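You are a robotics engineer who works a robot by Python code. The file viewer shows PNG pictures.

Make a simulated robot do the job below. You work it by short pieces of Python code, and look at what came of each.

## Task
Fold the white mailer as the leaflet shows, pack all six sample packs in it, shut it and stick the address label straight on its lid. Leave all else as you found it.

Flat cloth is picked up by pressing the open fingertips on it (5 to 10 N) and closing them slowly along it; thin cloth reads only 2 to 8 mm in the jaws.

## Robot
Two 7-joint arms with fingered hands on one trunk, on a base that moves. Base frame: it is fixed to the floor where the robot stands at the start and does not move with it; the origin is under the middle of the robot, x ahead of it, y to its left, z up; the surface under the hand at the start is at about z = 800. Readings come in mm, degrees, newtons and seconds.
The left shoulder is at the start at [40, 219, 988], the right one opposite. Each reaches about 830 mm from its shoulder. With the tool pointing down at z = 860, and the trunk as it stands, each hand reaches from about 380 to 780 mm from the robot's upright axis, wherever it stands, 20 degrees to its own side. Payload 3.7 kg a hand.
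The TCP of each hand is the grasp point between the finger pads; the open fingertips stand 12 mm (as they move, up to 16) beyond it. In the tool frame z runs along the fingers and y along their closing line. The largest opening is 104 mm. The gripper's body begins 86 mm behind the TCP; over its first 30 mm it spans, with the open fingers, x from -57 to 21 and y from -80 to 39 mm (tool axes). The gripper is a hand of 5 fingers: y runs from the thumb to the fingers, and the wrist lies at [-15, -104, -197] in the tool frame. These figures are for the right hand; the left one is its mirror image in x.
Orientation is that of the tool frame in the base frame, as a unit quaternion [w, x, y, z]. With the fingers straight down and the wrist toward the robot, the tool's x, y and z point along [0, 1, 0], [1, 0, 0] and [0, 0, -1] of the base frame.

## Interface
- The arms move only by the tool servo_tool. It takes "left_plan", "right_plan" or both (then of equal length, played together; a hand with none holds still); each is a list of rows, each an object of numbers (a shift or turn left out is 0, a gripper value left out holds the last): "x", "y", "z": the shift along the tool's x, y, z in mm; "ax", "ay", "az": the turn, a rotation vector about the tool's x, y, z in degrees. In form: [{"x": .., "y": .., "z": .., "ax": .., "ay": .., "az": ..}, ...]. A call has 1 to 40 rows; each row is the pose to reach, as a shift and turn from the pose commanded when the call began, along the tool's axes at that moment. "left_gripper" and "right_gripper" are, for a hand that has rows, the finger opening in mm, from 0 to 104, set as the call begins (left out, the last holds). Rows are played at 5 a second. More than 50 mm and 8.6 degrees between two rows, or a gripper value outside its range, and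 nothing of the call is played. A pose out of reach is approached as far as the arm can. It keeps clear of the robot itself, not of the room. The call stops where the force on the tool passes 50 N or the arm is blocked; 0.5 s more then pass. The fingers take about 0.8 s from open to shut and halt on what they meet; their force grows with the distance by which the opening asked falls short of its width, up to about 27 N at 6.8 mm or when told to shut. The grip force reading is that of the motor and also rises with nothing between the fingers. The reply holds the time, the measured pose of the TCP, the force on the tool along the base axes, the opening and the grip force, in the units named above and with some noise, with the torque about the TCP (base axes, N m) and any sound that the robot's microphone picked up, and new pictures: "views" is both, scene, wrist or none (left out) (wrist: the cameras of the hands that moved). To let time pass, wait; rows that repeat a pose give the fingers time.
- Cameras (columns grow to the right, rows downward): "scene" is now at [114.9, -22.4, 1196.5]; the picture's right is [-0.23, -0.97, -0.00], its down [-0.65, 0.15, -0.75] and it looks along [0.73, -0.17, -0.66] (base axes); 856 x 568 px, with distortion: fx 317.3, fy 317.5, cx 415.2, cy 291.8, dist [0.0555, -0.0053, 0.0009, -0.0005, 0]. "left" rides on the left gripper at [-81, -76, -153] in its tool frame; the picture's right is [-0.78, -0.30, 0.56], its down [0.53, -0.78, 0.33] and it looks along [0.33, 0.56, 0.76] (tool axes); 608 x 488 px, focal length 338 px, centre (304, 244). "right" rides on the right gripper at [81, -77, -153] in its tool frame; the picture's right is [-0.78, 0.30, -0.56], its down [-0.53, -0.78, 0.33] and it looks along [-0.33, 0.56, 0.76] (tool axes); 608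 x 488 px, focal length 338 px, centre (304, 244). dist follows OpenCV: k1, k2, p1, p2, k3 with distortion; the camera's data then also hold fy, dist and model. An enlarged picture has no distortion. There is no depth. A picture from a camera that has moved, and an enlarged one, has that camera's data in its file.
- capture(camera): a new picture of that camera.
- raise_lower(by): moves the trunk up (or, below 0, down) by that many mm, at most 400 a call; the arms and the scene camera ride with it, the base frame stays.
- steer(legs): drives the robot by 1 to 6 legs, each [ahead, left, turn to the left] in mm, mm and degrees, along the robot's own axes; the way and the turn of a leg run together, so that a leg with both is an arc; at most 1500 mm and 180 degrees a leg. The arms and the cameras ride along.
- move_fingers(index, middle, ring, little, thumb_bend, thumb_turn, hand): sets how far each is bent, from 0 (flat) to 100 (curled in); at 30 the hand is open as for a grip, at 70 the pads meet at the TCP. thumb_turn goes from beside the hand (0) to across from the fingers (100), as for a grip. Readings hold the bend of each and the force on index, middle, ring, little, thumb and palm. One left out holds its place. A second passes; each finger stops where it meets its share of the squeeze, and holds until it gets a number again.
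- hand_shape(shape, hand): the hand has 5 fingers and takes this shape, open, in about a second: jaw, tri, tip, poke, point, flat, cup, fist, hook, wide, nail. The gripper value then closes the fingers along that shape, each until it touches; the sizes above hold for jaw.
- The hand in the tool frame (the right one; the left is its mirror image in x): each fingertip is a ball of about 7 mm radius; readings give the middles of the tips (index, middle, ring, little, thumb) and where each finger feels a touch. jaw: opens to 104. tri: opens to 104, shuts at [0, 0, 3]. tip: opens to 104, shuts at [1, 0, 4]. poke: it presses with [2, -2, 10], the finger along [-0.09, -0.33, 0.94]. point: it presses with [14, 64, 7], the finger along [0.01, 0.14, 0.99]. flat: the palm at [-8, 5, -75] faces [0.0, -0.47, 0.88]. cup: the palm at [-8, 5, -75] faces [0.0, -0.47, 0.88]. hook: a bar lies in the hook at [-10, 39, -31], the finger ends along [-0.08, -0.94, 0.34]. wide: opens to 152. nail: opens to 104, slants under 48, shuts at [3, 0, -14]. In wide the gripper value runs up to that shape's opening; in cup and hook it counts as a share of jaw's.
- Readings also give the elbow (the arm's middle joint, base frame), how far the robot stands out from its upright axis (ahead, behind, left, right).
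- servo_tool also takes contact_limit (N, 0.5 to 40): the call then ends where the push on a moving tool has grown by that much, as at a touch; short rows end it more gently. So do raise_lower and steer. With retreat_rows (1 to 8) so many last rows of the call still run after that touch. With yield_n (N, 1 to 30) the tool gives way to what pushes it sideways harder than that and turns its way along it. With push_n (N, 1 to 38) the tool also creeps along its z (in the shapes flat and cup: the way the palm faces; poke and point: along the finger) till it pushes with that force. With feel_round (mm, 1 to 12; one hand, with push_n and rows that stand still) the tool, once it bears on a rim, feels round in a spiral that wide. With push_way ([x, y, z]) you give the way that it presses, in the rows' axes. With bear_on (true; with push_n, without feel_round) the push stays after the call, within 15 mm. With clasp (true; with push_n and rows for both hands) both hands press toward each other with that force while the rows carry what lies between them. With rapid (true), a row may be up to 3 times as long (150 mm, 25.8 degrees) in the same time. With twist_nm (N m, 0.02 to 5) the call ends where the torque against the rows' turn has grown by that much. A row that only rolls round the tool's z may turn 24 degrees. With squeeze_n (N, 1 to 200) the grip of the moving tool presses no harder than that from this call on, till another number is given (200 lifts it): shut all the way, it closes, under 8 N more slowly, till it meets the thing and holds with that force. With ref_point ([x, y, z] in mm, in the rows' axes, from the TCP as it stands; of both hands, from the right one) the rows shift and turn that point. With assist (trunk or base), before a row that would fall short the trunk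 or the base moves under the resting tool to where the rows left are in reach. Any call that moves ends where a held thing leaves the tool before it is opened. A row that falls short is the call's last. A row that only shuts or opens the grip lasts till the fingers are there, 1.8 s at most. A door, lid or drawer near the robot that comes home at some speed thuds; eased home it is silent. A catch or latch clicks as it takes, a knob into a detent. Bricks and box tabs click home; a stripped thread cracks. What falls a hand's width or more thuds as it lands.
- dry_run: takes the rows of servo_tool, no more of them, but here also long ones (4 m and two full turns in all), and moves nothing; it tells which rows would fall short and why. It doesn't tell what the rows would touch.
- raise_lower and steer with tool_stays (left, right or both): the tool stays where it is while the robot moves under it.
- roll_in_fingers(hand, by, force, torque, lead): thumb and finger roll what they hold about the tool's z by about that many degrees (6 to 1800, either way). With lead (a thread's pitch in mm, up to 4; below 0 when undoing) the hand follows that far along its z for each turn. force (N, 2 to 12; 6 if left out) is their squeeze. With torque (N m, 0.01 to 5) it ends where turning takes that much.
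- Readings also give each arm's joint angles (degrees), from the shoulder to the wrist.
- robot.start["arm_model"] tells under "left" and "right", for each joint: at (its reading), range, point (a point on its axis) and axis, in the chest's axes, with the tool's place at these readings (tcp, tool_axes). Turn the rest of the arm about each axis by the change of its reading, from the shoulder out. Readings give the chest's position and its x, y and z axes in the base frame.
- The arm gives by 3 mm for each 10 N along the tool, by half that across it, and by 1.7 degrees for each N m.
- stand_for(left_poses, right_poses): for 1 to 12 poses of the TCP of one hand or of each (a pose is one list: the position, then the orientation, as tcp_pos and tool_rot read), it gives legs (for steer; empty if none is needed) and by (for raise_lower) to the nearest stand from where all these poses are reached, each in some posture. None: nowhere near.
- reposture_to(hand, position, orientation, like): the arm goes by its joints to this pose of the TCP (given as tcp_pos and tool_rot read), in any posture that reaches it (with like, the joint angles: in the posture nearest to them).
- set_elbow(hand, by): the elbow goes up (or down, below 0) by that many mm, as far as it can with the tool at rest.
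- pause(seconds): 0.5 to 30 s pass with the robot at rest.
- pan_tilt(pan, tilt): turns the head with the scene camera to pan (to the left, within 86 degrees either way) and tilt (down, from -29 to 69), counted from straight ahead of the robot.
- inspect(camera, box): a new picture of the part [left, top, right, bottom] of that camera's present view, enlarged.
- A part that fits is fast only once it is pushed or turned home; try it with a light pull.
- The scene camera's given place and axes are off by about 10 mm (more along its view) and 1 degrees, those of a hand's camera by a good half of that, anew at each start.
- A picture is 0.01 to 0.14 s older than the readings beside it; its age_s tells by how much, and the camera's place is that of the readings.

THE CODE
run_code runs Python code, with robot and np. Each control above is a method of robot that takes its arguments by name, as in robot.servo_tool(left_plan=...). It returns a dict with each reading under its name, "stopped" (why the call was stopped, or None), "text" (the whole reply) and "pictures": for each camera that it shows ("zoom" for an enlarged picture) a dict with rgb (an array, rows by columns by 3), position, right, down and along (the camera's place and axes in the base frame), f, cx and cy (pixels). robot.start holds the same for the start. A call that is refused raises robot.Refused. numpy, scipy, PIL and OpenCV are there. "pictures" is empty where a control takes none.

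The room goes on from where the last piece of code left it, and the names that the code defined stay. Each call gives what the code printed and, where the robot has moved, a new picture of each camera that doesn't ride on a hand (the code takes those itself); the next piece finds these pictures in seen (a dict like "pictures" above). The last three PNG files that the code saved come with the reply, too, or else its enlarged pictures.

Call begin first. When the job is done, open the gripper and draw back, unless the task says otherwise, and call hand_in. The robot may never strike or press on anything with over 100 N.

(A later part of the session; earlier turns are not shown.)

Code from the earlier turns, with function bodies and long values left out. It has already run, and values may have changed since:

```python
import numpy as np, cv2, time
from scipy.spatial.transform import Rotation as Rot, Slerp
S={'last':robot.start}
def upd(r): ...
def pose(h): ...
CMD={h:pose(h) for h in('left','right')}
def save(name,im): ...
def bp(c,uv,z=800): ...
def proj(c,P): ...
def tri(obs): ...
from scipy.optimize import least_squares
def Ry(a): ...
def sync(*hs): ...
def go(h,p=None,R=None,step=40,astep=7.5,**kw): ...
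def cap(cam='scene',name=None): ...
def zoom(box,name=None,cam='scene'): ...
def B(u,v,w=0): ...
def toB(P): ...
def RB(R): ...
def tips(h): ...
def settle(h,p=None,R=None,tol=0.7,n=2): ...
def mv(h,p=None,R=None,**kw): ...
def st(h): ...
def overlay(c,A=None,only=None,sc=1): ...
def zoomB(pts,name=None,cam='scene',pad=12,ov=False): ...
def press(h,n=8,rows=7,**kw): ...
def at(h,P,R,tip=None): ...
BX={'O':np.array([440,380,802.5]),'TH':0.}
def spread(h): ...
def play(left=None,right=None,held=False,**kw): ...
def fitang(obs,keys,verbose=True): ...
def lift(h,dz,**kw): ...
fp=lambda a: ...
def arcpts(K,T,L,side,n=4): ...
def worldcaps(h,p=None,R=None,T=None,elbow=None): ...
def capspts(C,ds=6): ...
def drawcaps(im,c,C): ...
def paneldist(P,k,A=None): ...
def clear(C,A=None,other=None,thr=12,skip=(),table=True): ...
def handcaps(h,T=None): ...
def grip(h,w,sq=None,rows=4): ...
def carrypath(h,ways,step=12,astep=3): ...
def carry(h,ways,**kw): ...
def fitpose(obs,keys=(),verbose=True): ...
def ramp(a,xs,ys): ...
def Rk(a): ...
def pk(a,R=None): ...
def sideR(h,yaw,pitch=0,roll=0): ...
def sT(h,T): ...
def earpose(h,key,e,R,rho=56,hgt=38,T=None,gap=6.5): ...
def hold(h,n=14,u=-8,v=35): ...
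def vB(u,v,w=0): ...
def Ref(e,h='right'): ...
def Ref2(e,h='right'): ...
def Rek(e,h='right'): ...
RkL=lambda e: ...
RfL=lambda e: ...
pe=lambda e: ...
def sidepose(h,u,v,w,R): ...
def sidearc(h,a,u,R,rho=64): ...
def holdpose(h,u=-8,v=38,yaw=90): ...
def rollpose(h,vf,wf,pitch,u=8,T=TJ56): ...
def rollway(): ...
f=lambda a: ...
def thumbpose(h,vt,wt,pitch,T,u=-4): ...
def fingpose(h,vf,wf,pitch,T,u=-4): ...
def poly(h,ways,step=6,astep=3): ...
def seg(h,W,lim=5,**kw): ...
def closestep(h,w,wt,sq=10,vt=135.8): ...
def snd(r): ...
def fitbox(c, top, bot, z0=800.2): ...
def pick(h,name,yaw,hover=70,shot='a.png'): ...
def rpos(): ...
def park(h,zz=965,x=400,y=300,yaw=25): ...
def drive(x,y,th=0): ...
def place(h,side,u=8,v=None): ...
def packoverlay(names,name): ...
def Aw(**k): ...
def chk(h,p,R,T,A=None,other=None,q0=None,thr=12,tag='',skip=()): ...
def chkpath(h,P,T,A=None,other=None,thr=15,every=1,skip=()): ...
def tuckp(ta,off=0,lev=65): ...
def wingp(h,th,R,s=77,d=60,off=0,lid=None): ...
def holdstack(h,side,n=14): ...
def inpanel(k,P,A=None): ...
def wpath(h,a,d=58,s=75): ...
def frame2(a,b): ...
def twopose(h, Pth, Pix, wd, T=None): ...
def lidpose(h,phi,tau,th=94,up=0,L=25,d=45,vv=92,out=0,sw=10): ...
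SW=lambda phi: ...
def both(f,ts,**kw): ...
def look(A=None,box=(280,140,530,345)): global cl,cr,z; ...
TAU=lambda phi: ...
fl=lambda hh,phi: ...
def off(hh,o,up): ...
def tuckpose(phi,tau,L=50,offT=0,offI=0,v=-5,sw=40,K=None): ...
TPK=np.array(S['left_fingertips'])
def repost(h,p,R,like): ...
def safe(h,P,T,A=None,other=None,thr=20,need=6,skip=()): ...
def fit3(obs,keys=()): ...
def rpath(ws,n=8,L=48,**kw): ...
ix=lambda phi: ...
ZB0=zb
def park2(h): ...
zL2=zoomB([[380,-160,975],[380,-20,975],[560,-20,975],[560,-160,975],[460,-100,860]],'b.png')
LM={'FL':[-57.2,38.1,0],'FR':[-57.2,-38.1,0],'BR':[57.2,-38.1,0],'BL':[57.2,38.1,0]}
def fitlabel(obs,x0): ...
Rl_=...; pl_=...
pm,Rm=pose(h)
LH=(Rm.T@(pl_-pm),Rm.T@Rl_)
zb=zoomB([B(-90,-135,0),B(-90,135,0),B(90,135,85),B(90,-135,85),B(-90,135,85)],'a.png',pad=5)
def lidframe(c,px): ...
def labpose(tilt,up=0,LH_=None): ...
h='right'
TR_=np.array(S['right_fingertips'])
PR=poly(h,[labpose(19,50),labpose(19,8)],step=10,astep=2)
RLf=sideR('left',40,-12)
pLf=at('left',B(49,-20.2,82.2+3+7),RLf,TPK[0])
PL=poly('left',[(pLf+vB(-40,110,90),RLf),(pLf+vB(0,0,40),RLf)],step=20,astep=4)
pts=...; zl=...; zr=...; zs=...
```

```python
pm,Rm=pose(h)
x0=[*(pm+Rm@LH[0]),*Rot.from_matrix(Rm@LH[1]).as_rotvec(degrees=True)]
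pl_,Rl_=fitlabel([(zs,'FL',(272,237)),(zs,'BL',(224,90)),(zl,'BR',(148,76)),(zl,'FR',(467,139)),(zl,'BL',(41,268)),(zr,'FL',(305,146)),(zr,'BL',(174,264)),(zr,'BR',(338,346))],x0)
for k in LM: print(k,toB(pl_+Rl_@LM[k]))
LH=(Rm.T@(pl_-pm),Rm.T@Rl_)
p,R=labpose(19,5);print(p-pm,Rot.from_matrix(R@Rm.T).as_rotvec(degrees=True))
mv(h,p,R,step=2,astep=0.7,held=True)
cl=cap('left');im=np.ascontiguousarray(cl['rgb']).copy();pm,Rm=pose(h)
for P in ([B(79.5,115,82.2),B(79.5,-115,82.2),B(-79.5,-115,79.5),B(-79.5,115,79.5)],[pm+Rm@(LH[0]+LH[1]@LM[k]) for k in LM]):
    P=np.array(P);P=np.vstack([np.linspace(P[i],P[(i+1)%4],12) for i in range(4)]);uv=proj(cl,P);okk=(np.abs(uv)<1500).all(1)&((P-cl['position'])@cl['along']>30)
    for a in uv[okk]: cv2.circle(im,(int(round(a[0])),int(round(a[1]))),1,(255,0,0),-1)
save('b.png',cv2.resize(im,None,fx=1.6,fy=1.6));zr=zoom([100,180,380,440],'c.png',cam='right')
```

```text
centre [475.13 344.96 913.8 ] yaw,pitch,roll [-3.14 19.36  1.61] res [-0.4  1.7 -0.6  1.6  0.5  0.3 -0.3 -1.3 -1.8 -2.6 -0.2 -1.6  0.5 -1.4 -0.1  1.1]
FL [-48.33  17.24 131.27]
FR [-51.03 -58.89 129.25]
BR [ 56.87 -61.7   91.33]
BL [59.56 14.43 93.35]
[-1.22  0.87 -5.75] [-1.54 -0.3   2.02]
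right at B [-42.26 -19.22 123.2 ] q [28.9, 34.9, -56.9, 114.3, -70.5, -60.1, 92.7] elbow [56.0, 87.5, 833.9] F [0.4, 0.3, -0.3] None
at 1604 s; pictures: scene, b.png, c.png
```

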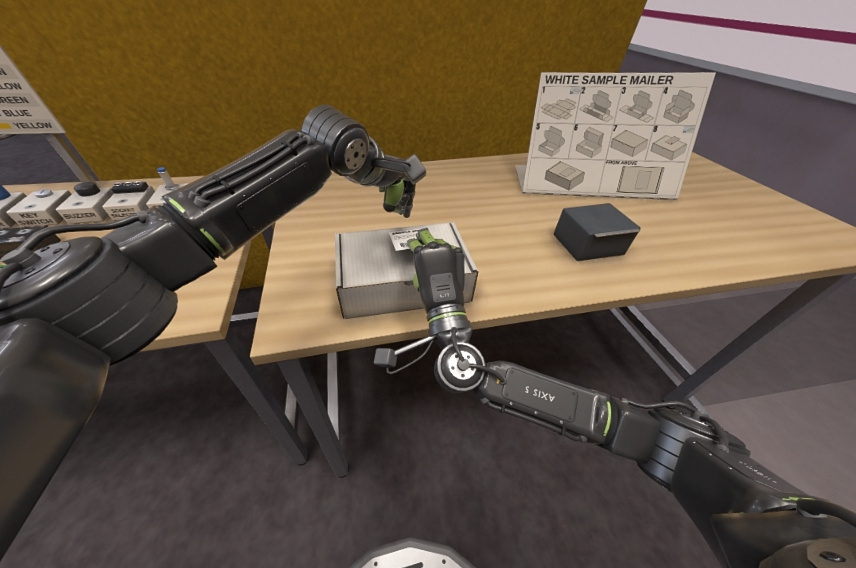

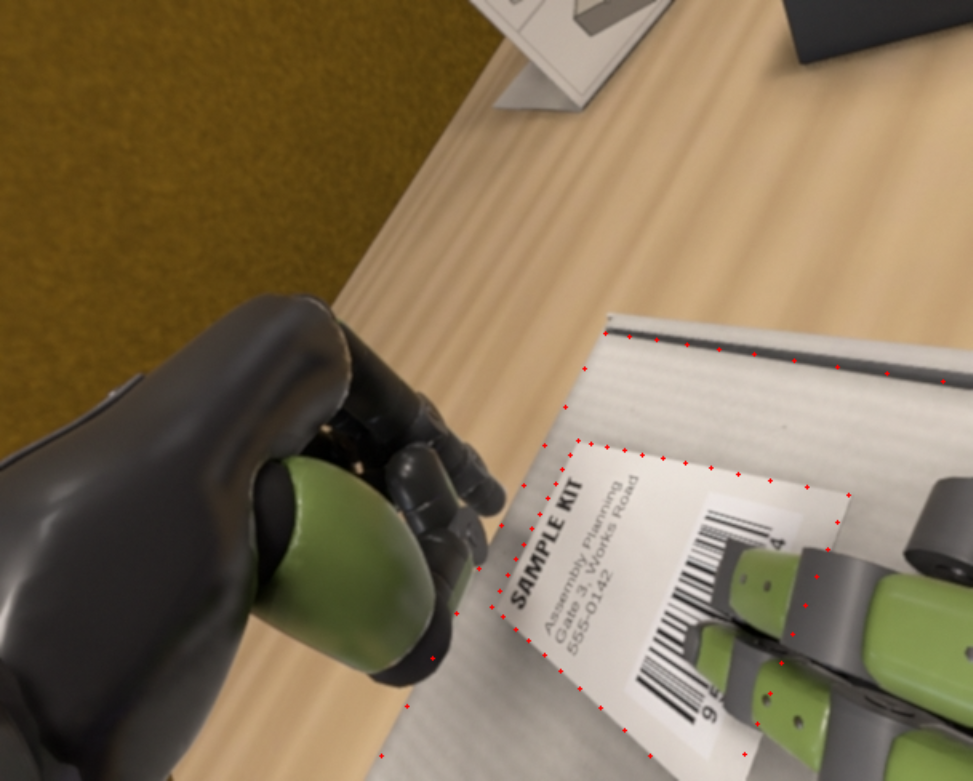

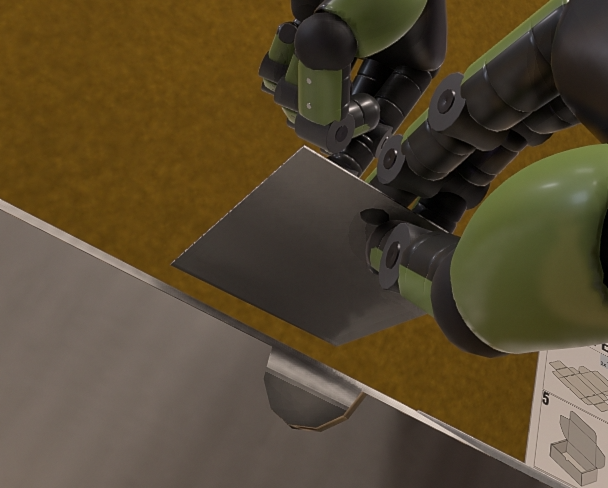

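```python
r=go(h,*labpose(19,-1.5),step=1.5,quiet=True,held=True,contact_limit=3);print(r['stopped'],snd(r));st(h)
go('left',pLf+vB(0,0,12),RLf,step=6,quiet=True);settle('left');print(toB(tips('left'))[0],clear(worldcaps('left'),other=worldcaps('right'),thr=25))
r=go('left',pLf+vB(0,0,-6),RLf,step=1.5,quiet=True,contact_limit=1.5);sync('left');print(r['stopped'],toB(tips('left'))[0])
press('left',2.5,rows=8,push_way=[float(x) for x in RLf.T@[0,0,-1]]);st('right');print(toB(tips('left'))[0])
zs=zoomB(pts,'a.png',pad=8);cl=cap('left','b.png');zr=zoom([100,180,380,440],'c.png',cam='right')
```

```text
None []
right B [-43.  -22.9 117.3] F [ 0.1  0.3 -0.3] ff [4.1, 4.5, 0.0, 0.1, 8.7, 0.0] touch [[9.4, -0.9, 3.7], [-8.0, -0.2, 3.8], None, None, [0.5, -1.5, 3.1]]
[ 46.63 -18.55 104.16] {('f0tip', 'lid'): 15.4}
  !! ["stopped in row 11 (left hand): the force on the tool changed by as much as was asked; the commanded pose now lies on the row's line, as far along as the tool got"]
stopped in row 11 (left hand): the force on the tool changed by as much as was asked; the commanded pose now lies on the row's line, as far along as the tool got [ 44.78 -17.87  91.16]
left B [ 45.2 -16.1  93.5] F [ 0.1 -0.5  2. ] ff [2.3, 0.0, 0.1, 0.0, 0.0, 0.0] touch [[-3.8, 2.1, 10.4], None, None, None, None]
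torque [0.01, 0.01, -0.04]
right B [-43.  -22.8 117.5] F [ 0.3 -0.2  0.8] ff [4.6, 4.0, 0.0, 0.0, 8.7, 0.1] touch [[9.0, -0.5, 3.4], [-8.3, -1.0, 3.3], None, None, [0.0, -1.4, 3.2]]
[ 46.15 -19.26  90.61]
at 1613 s; pictures: scene, a.png, b.png, c.png
```

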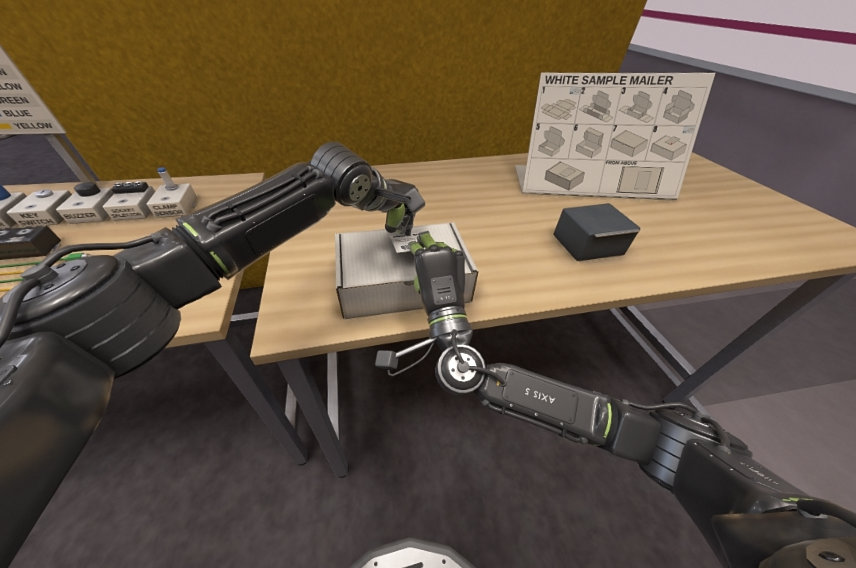

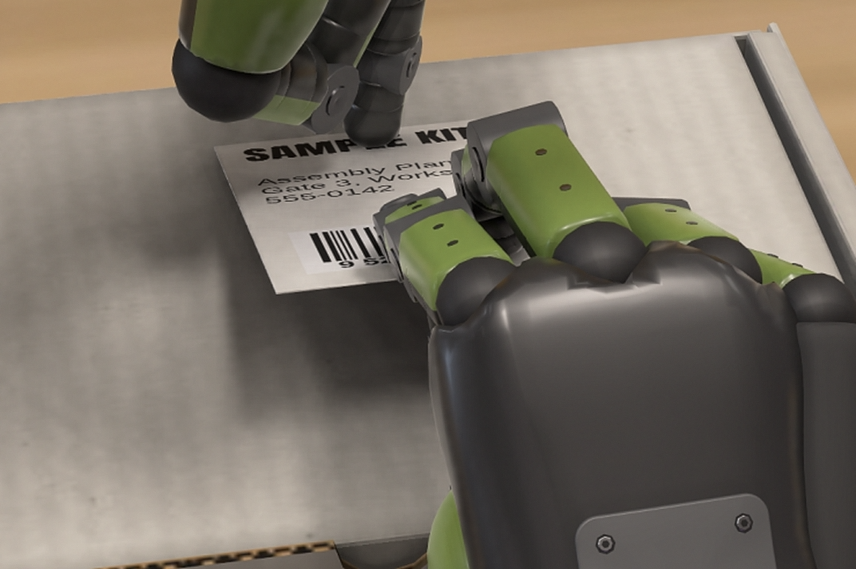

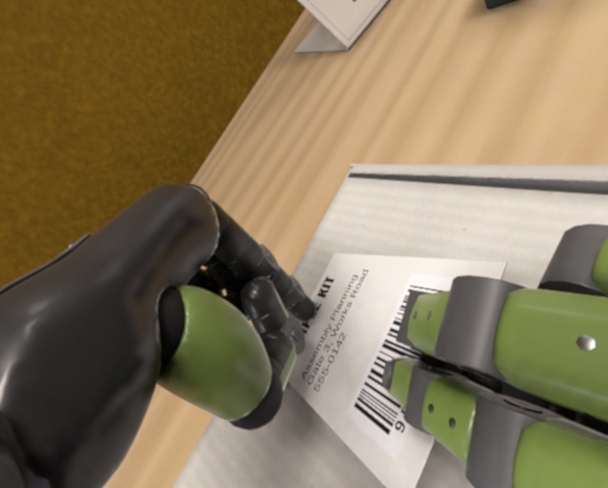

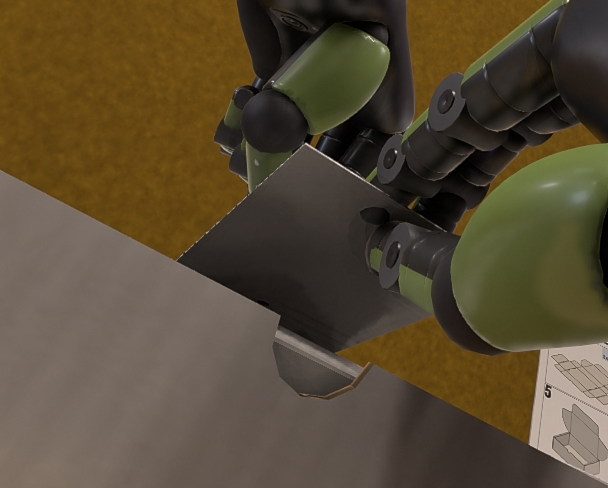

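```python
pm,Rm=pose(h)
x0=[*(pm+Rm@LH[0]),*Rot.from_matrix(Rm@LH[1]).as_rotvec(degrees=True)]
pl_,Rl_=fitlabel([(zs,'FL',(275,294)),(zs,'BL',(215,146)),(cl,'BR',(333,253)),(cl,'FR',(506,263)),(zr,'FL',(306,143)),(zr,'BL',(177,260))],x0)
for k in LM: print(k,toB(pl_+Rl_@LM[k]))
print(pm-CMD[h][0],Rot.from_matrix(Rm@CMD[h][1].T).as_rotvec(degrees=True))
```

```text
centre [473.47 346.52 904.38] yaw,pitch,roll [-1.52 19.45 -0.96] res [ 0.6  0.5 -0.6 -3.8  0.2 -2.3  3.4 -3.  -1.2 -2.  -6.1  4.4]
FL [-51.66  17.26 120.33]
FR [-51.06 -58.93 121.53]
BR [ 56.8  -58.68  83.43]
BL [56.21 17.5  82.23]
[ 0.22 -2.07  1.95] [-0.09 -0.14  0.  ]
at 1613 s; pictures: none, as the robot has not moved
```

```python
sync(h);p0,R0=CMD[h]
r=play(right=[CMD[h]]*5,right_gripper=9,quiet=True);print(S['right_finger forces'],S['right_ft_force'],S['left_ft_force'],snd(r),toB(tips(h))[[0,1,4]])
P=[(p0+vB(-d,0,-min(d,16)*0.2),R0) for d in np.arange(1.5,30,1.5)]
r=play(right=P+[P[-1]]*3,quiet=True,contact_limit=3);print(r['stopped'],snd(r),S['right_finger forces']);st('left');print(toB(tips('left'))[0])
zs=zoomB(pts,'a.png',pad=8);cl=cap('left','b.png');zr=zoom([100,180,380,440],'c.png',cam='right')
```

```text
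[0.0, 0.0, 0.1, 0.0, 0.2, 0.0] [-0.2, -0.5, 0.4] [-0.3, 0.0, 1.1] [] [[-36.36 -14.9  127.89]
 [-36.47 -31.29 129.02]
 [-43.99 -23.04 103.63]]
None [] [0.0, 0.0, 0.0, 0.0, 0.1, 0.0]
left B [ 46.2 -15.6  90.9] F [0.1 0.  2.2] ff [3.0, 0.0, 0.0, 0.1, 0.1, 0.0] touch [[-5.1, 2.3, 10.5], None, None, None, None]
[ 45.37 -17.12  88.21]
at 1620 s; pictures: scene, a.png, b.png, c.png
```

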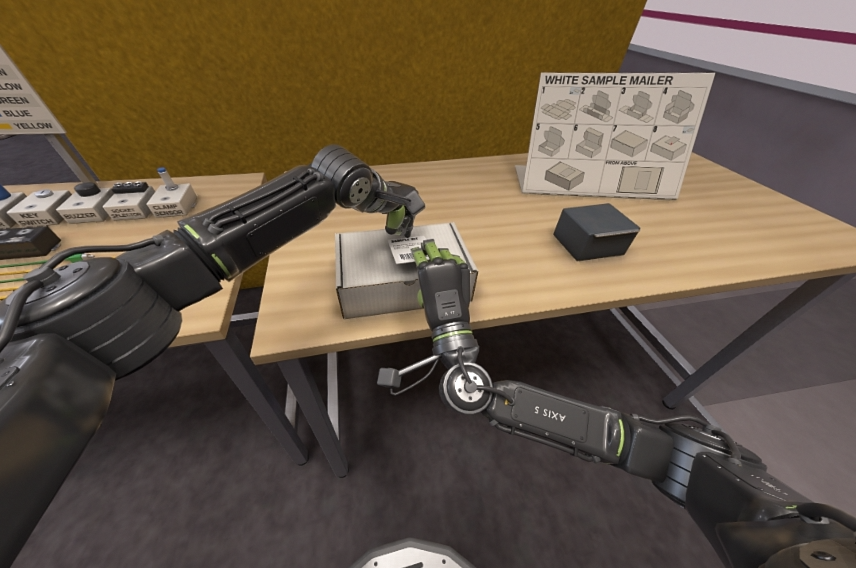

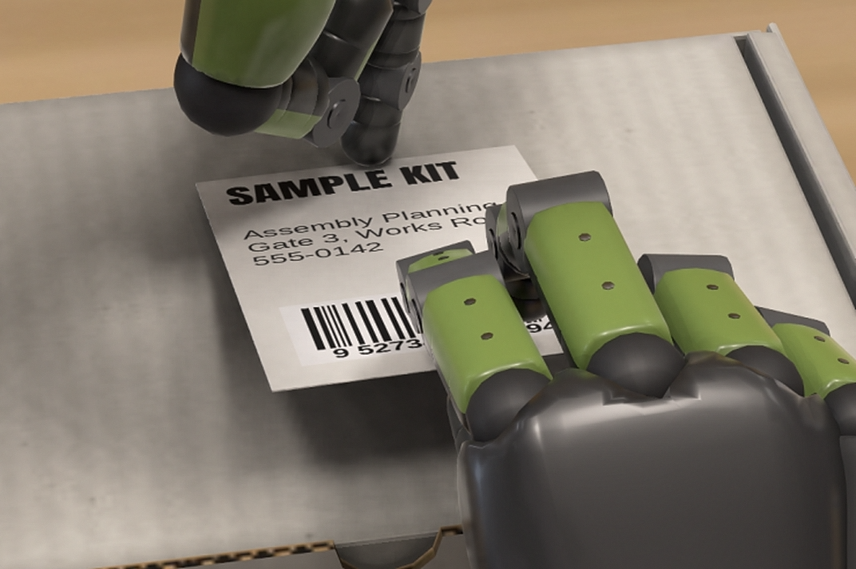

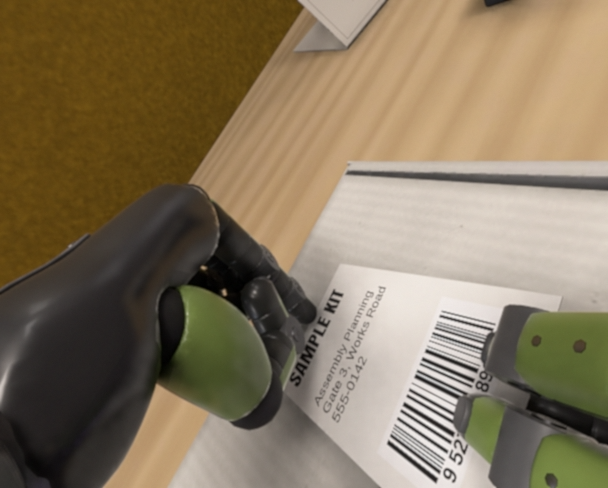

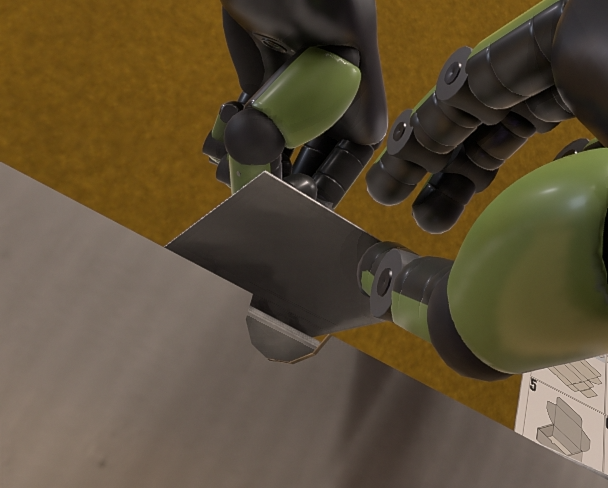

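```python
pl_,Rl_=fitlabel([(zs,'FL',(273,391)),(zs,'BL',(195,183)),(zs,'BR',(514,145)),(cl,'BR',(340,264)),(cl,'FR',(561,296)),(zr,'FL',(267,171)),(zr,'BL',(165,245))],x0)
for k in LM: print(k,toB(pl_+Rl_@LM[k]))
print('right tips',toB(tips(h))[[0,1,4]],'in label',(tips(h)[[0,1,4]]-pl_)@Rl_,'left',(tips('left')[0]-pl_)@Rl_,S['right_touch'])
```

```text
centre [459.79 351.68 897.29] yaw,pitch,roll [ 0.06 13.66  0.96] res [-0.7  1.3 -1.  -4.9  0.6  0.1 -1.4 -1.6  2.3 -0.5  2.6 -1.2 -6.7  6.2]
FL [-67.8   20.47 108.92]
FR [-65.83 -55.69 107.68]
BR [ 45.29 -52.37  80.66]
BL [43.31 23.79 81.9 ]
right tips [[-64.9  -13.92 126.19]
 [-65.01 -30.31 127.32]
 [-71.87 -22.14 102.61]] in label [[-59.46   3.93  17.79]
 [-60.31 -12.43  19.03]
 [-60.9   -4.49  -6.68]] left [56.52 -2.74  7.02] [[9.0, -0.5, 3.4], [-8.3, -1.0, 3.3], None, None, [0.0, -1.4, 3.2]]
at 1620 s; pictures: none, as the robot has not moved
```

```python
sync(h);p0,R0=CMD[h]
P=[(p0+vB(d,0,0),R0) for d in np.arange(1.5,14,1.5)]
r=play(right=P+[P[-1]]*2,quiet=True,contact_limit=3);print(r['stopped'],S['right_finger forces'],toB(tips(h))[[0,1,4]])
zs=zoomB(pts,'a.png',pad=8);cl=cap('left','b.png');zr=zoom([100,180,380,440],'c.png',cam='right')
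```

```text
None [0.0, 0.0, 0.0, 0.0, 0.0, 0.1] [[-52.65 -11.97 124.49]
 [-52.76 -28.36 125.62]
 [-59.62 -20.19 100.91]]
at 1622 s; pictures: scene, a.png, b.png, c.png
```

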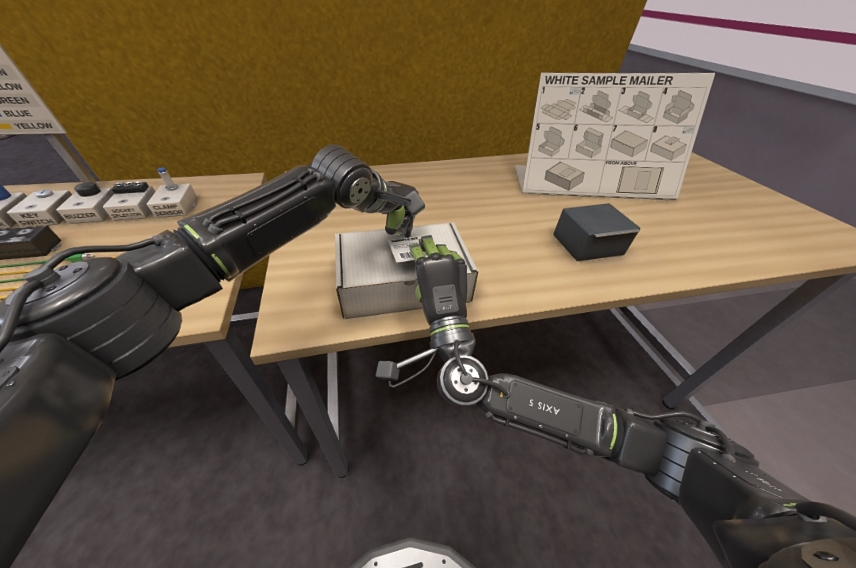

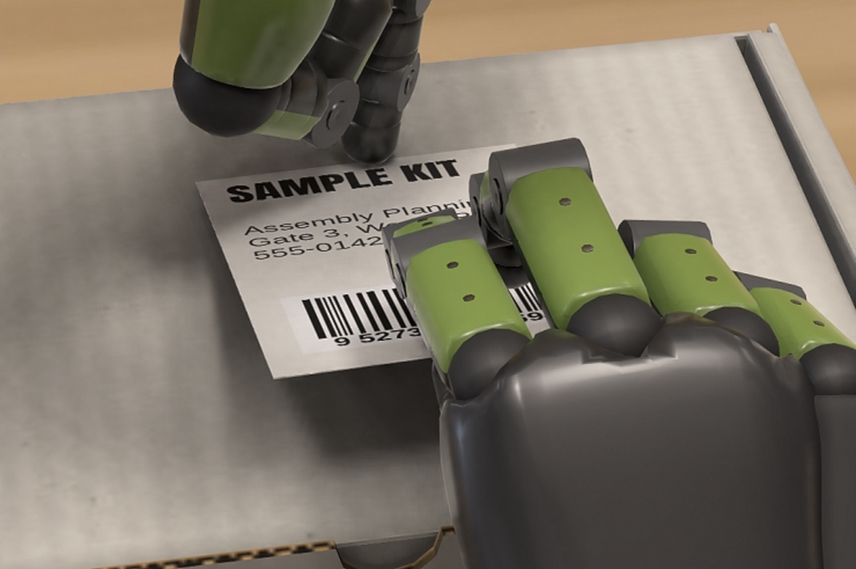

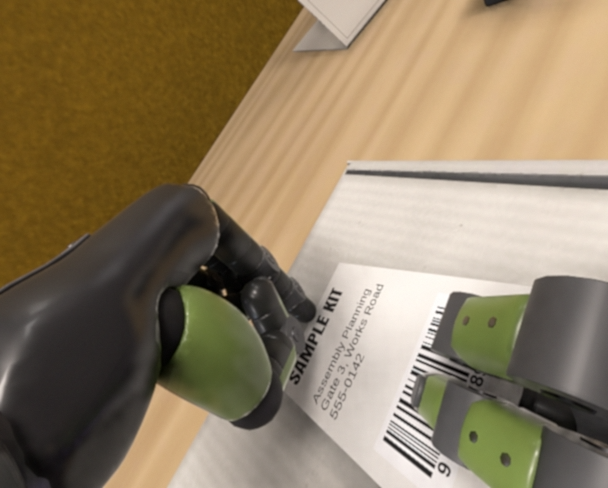

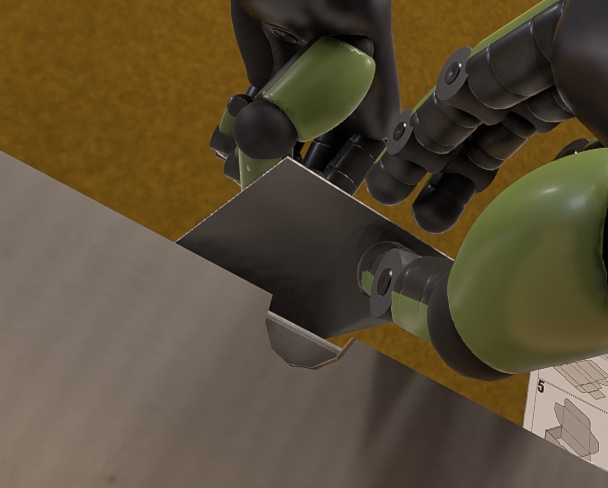

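```python
sync('left');go('left',CMD['left'][0]+vB(2,0,6),step=1.5,quiet=True);go('left',CMD['left'][0]+vB(6,0,22),step=5,quiet=True)
pts2=[B(-75,-5,100),B(-75,30,110),B(60,30,82),B(60,-60,82)]
c_=cap('scene');uv=proj(c_,np.array(pts2));BOXZ=[uv[:,0].min()-4,uv[:,1].min()-4,uv[:,0].max()+4,uv[:,1].max()+4]
z1=zoom(BOXZ,'a.png');t1=toB(tips(h))[4]
p1,R0=CMD[h]
r=play(right=[(p1+vB(-d,0,0),R0) for d in (1,2,3,4,4,4,4)],quiet=True);t2=toB(tips(h))[4]
z2=zoom(BOXZ,'b.png');print(t1,t2)
```

```text
[-59.52 -20.38 100.81] [-63.11 -20.79 100.91]
at 1627 s; pictures: scene, a.png, b.png
```

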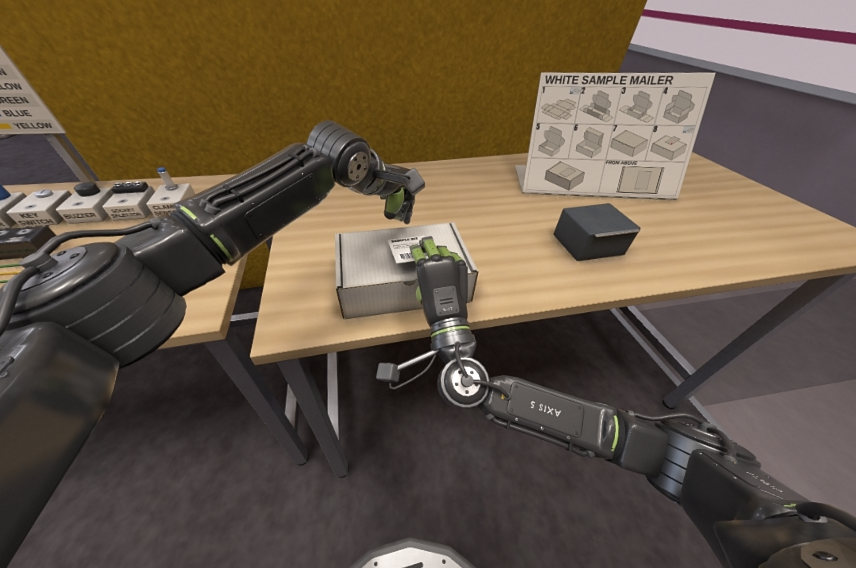

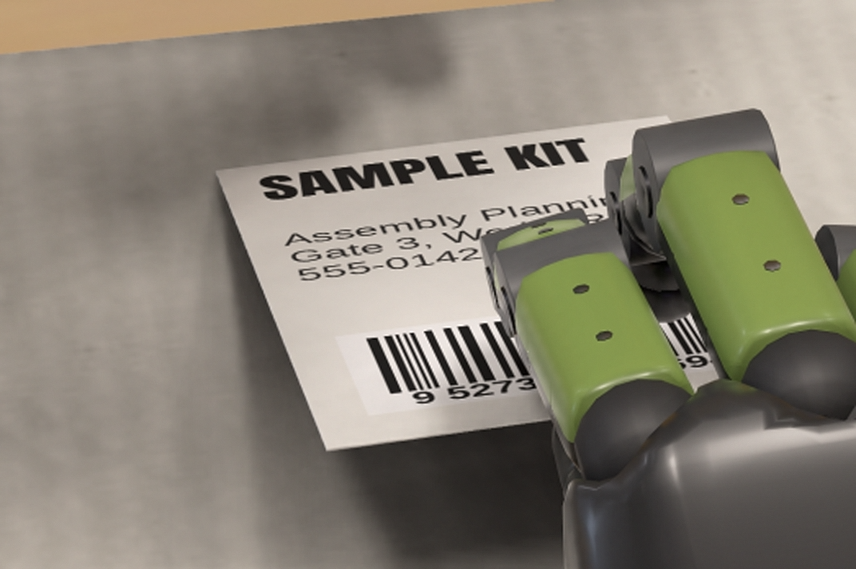

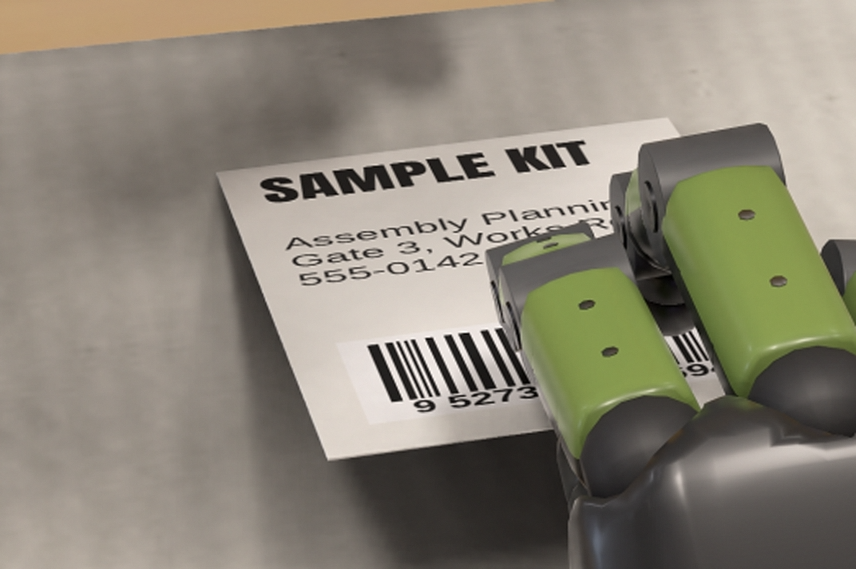

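```python
TPK=np.array(S['left_fingertips']);pS2=at('left',B(47.5,-17,82+7),RLf,TPK[0])
go('left',pS2+vB(0,0,8),RLf,step=4,quiet=True);settle('left')
r=go('left',pS2+vB(0,0,-5),RLf,step=1,quiet=True,contact_limit=1.2);sync('left');print(toB(tips('left'))[0],S['left_finger forces'])
r=play(right=[(p1+vB(d,0,0),R0) for d in (-3,-2,-1,0,1,2,3,4,4,4)],quiet=True);print(toB(tips(h))[[0,1,4]])
z1=zoom(BOXZ,'a.png');zr=zoom([100,180,380,440],'c.png',cam='right')
```

```text
!! ["stopped in row 11 (left hand): the force on the tool changed by as much as was asked; the commanded pose now lies on the row's line, as far along as the tool got"]
[ 47.78 -17.02  89.09] [1.0, 0.1, 0.0, 0.1, 0.0, 0.1]
[[-46.7  -14.32 122.31]
 [-46.82 -30.71 123.42]
 [-53.63 -22.49  98.71]]
at 1635 s; pictures: scene, a.png, c.png
```

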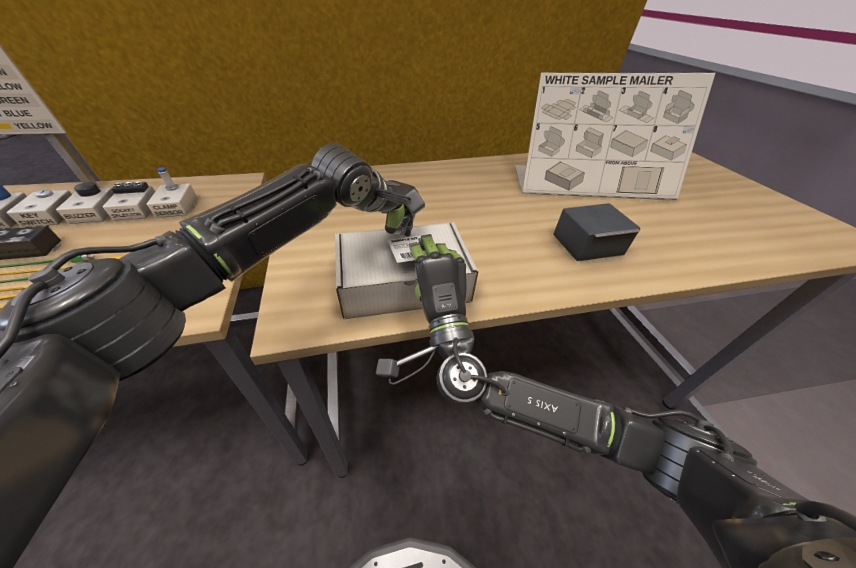

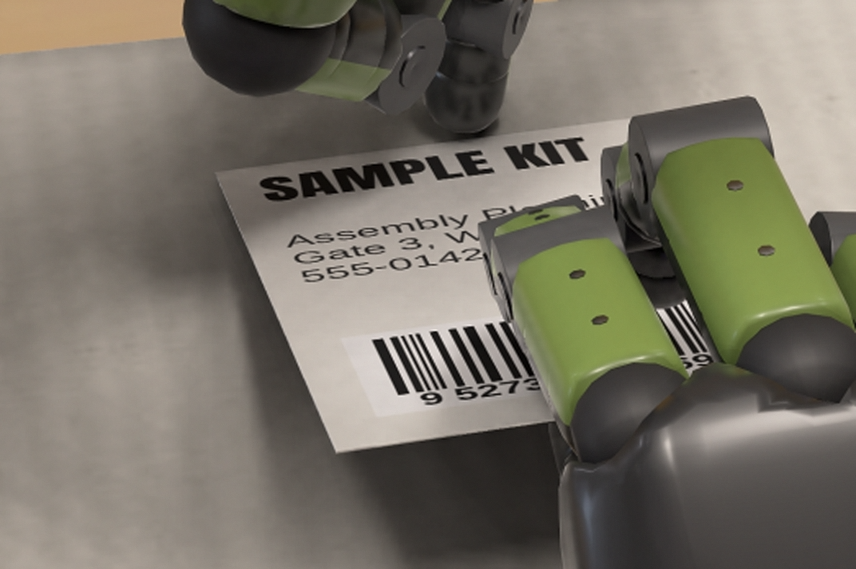

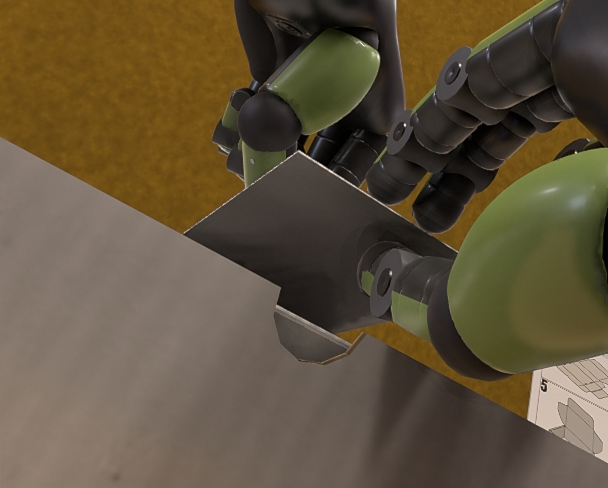

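```python
sync('left');go('left',CMD['left'][0]+vB(2,0,6),step=2,quiet=True);go('left',pLf+vB(5,0,40),RLf,step=8,quiet=True)
sync(h);grip(h,0,sq=6,rows=7)
go(h,CMD[h][0]+vB(0,0,16),step=3,quiet=True,held=True);upd(robot.pause(seconds=1));st(h)
zs=zoomB(pts,'a.png',pad=8);cl=cap('left','b.png');zr=zoom([100,180,380,440],'c.png',cam='right')
```

```text
right width 0.2 ff [2.6, 2.8, 0.0, 0.0, 5.3, 0.0] F [0.5, 0.3, 0.5]
right B [-53.6 -20.8 129.4] F [ 1.2  0.4 -0.2] ff [2.6, 2.8, 0.0, 0.0, 5.5, 0.0] touch [[8.5, -1.0, 4.2], [-7.9, -1.1, 3.2], None, None, [-0.1, -2.2, 3.0]]
at 1642 s; pictures: scene, a.png, b.png, c.png
```

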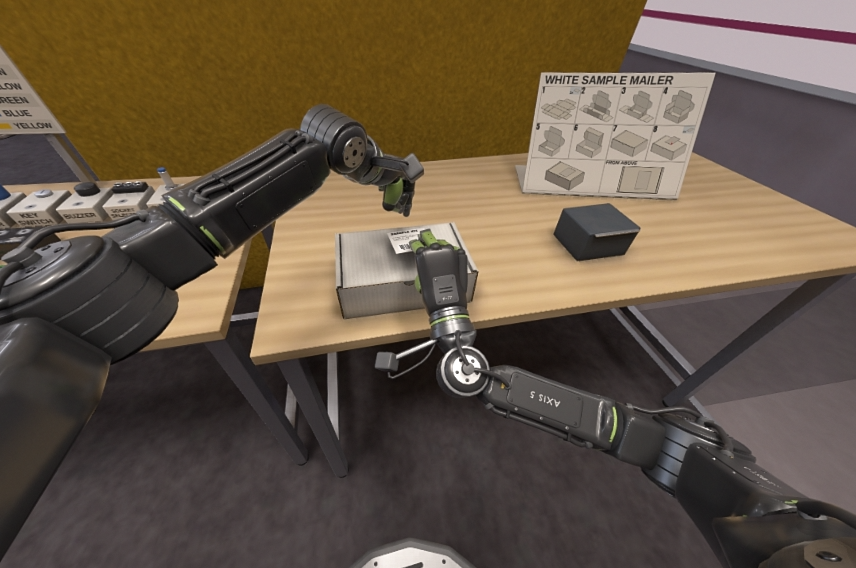

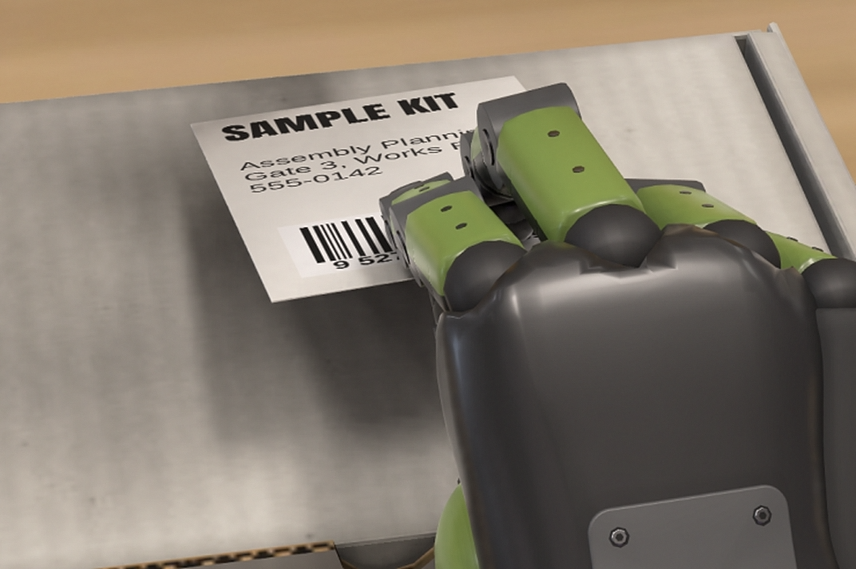

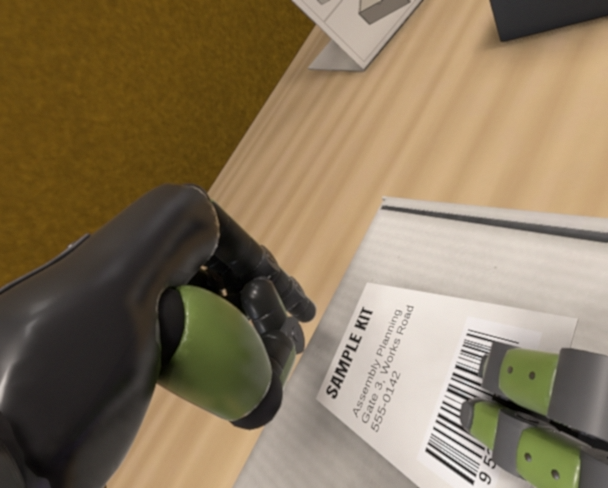

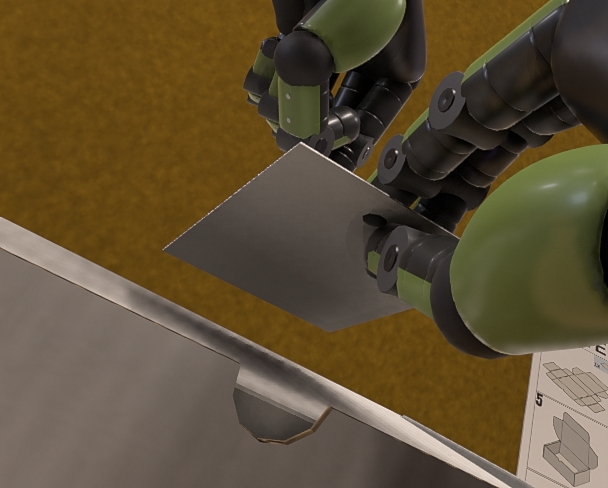

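```python
pm,Rm=pose(h)
pl_,Rl_=fitlabel([(zs,'FL',(272,303)),(zs,'BL',(190,125)),(zs,'BR',(515,76)),(cl,'BR',(367,282)),(cl,'FR',(578,318)),(cl,'BL',(316,400)),(zr,'FL',(301,142)),(zr,'BL',(163,250)),(zr,'BR',(328,332))],x0)
for k in LM: print(k,toB(pl_+Rl_@LM[k]))
LH=(Rm.T@(pl_-pm),Rm.T@Rl_);TR_=np.array(S['right_fingertips'])
for t in (17,18,19,20): print(t,clear(worldcaps(h,*labpose(t,-1),TR_),thr=16))
p,R=labpose(19,3);print(p-pm,Rot.from_matrix(R@Rm.T).as_rotvec(degrees=True))
mv(h,p,R,step=2.5,astep=0.8,held=True)
zs=zoomB(pts,'a.png',pad=8);cl=cap('left','b.png');zr=zoom([100,180,380,440],'c.png',cam='right')
```

```text
centre [460.31 351.97 917.63] yaw,pitch,roll [ 0.61 16.93 -1.61] res [-2.3 -0.5 -2.1 -0.3 -1.6  0.1 -0.1 -2.1  3.8 -4.3 -0.7 -2.7  0.2  1.3 -1.2  1.3  1.1  1.1]
FL [-67.24  20.23 130.76]
FR [-63.61 -55.85 132.81]
BR [ 45.75 -51.53  99.49]
BL [42.12 24.55 97.44]
17 {('th', 'F'): 1.7, ('th', 'lid'): 5.6, ('thtip', 'lid'): 11.1, ('th', 'tuck'): 6.9}
18 {('th', 'F'): 4.2, ('th', 'lid'): 7.8, ('thtip', 'lid'): 13.1, ('th', 'tuck'): 9.2}
19 {('th', 'F'): 6.7, ('th', 'lid'): 10.0, ('thtip', 'lid'): 15.2, ('th', 'tuck'): 11.6}
20 {('th', 'F'): 9.2, ('th', 'lid'): 12.2, ('th', 'tuck'): 13.9}
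[14.11 -3.29 -9.85] [ 1.55  2.05 -2.76]
right at B [-39.91 -24.56 119.8 ] q [27.7, 32.6, -54.7, 114.2, -68.1, -61.4, 89.6] elbow [57.5, 97.2, 828.9] F [0.0, -0.7, -0.6] None
at 1645 s; pictures: scene, a.png, b.png, c.png
```

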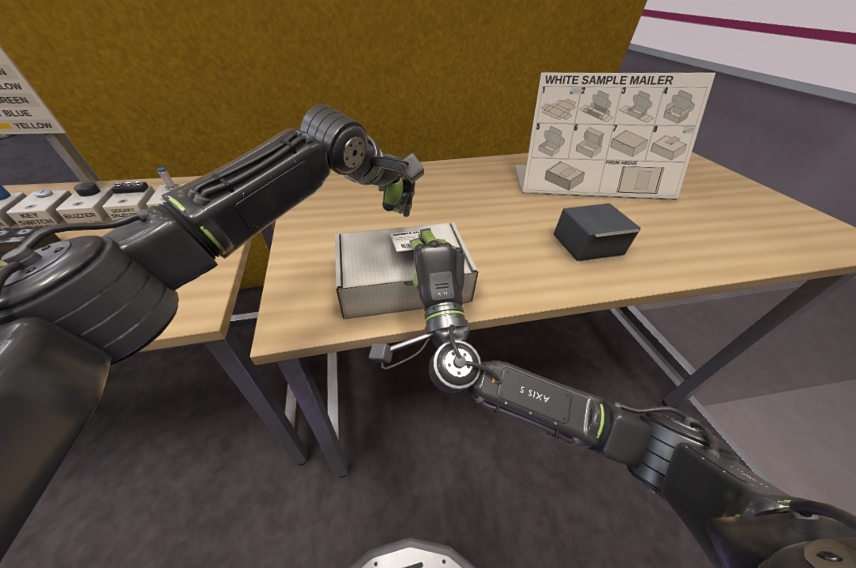

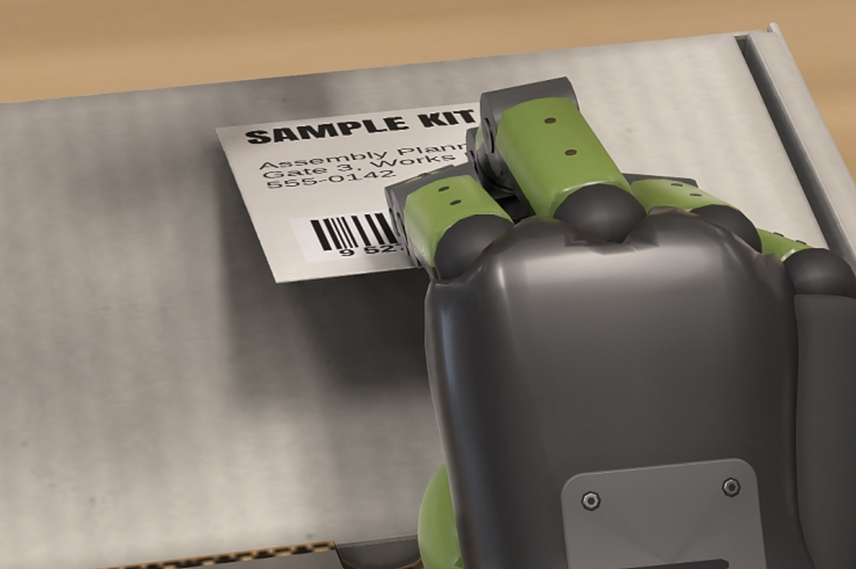

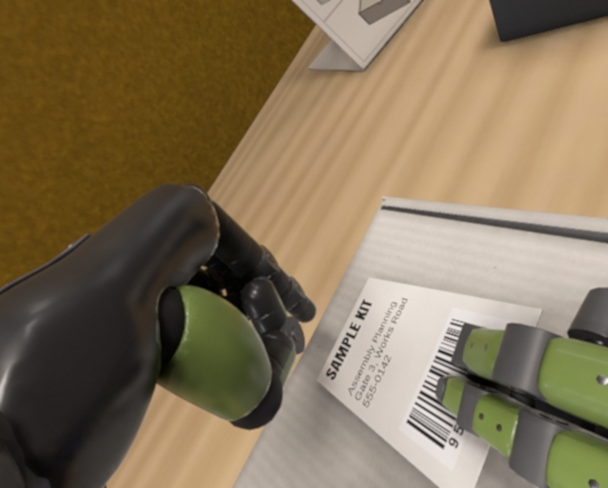

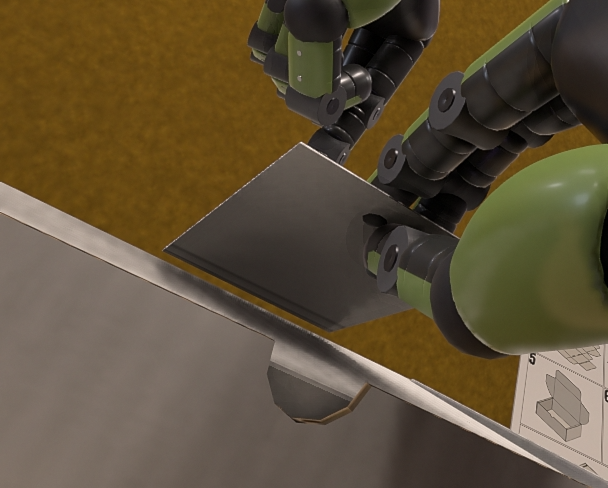

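```python
pl_,Rl_=fitlabel([(zs,'FL',(276,283)),(zs,'BL',(217,128)),(cl,'BR',(369,278)),(cl,'FR',(542,311)),(cl,'BL',(318,381)),(zr,'FL',(302,142)),(zr,'BL',(164,249)),(zr,'BR',(329,331))],x0)
for k in LM: print(k,toB(pl_+Rl_@LM[k]))
pm,Rm=pose(h);LH=(Rm.T@(pl_-pm),Rm.T@Rl_)
p,R=labpose(19,-0.5);print(p-pm,Rot.from_matrix(R@Rm.T).as_rotvec(degrees=True))
mv(h,p,R,step=1.5,astep=0.6,held=True)
r=play(right=[CMD[h]]*6,right_gripper=7,quiet=True);print(S['right_finger forces'],S['right_ft_force'],toB(tips(h))[[0,1,4]])
zs=zoomB(pts,'a.png',pad=8);cl=cap('left','b.png');zr=zoom([100,180,380,440],'c.png',cam='right')
```

```text
centre [474.18 345.92 905.64] yaw,pitch,roll [-1.68 18.91  0.65] res [ 1.   1.  -0.7  0.2  0.7 -3.2  3.7 -6.  -1.7 -3.7 -3.7 -2.6 -2.8 -1.1 -1.3  1.2]
FL [-50.66  16.83 122.09]
FR [-50.98 -59.37 121.26]
BR [ 57.25 -59.41  84.2 ]
BL [57.57 16.78 85.02]
[-0.11  1.1  -2.71] [-0.61  0.11  0.24]
right at B [-40.65 -23.18 117.2 ] q [27.5, 32.6, -54.9, 114.0, -68.4, -61.3, 89.5] elbow [55.7, 95.5, 829.4] F [0.5, 0.4, 0.6] None
[0.1, 0.0, 0.1, 0.1, 0.0, 0.1] [-0.7, 0.2, -0.2] [[-33.86 -13.93 126.45]
 [-33.98 -32.73 126.89]
 [-41.23 -22.87 104.55]]
at 1648 s; pictures: scene, a.png, b.png, c.png
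```

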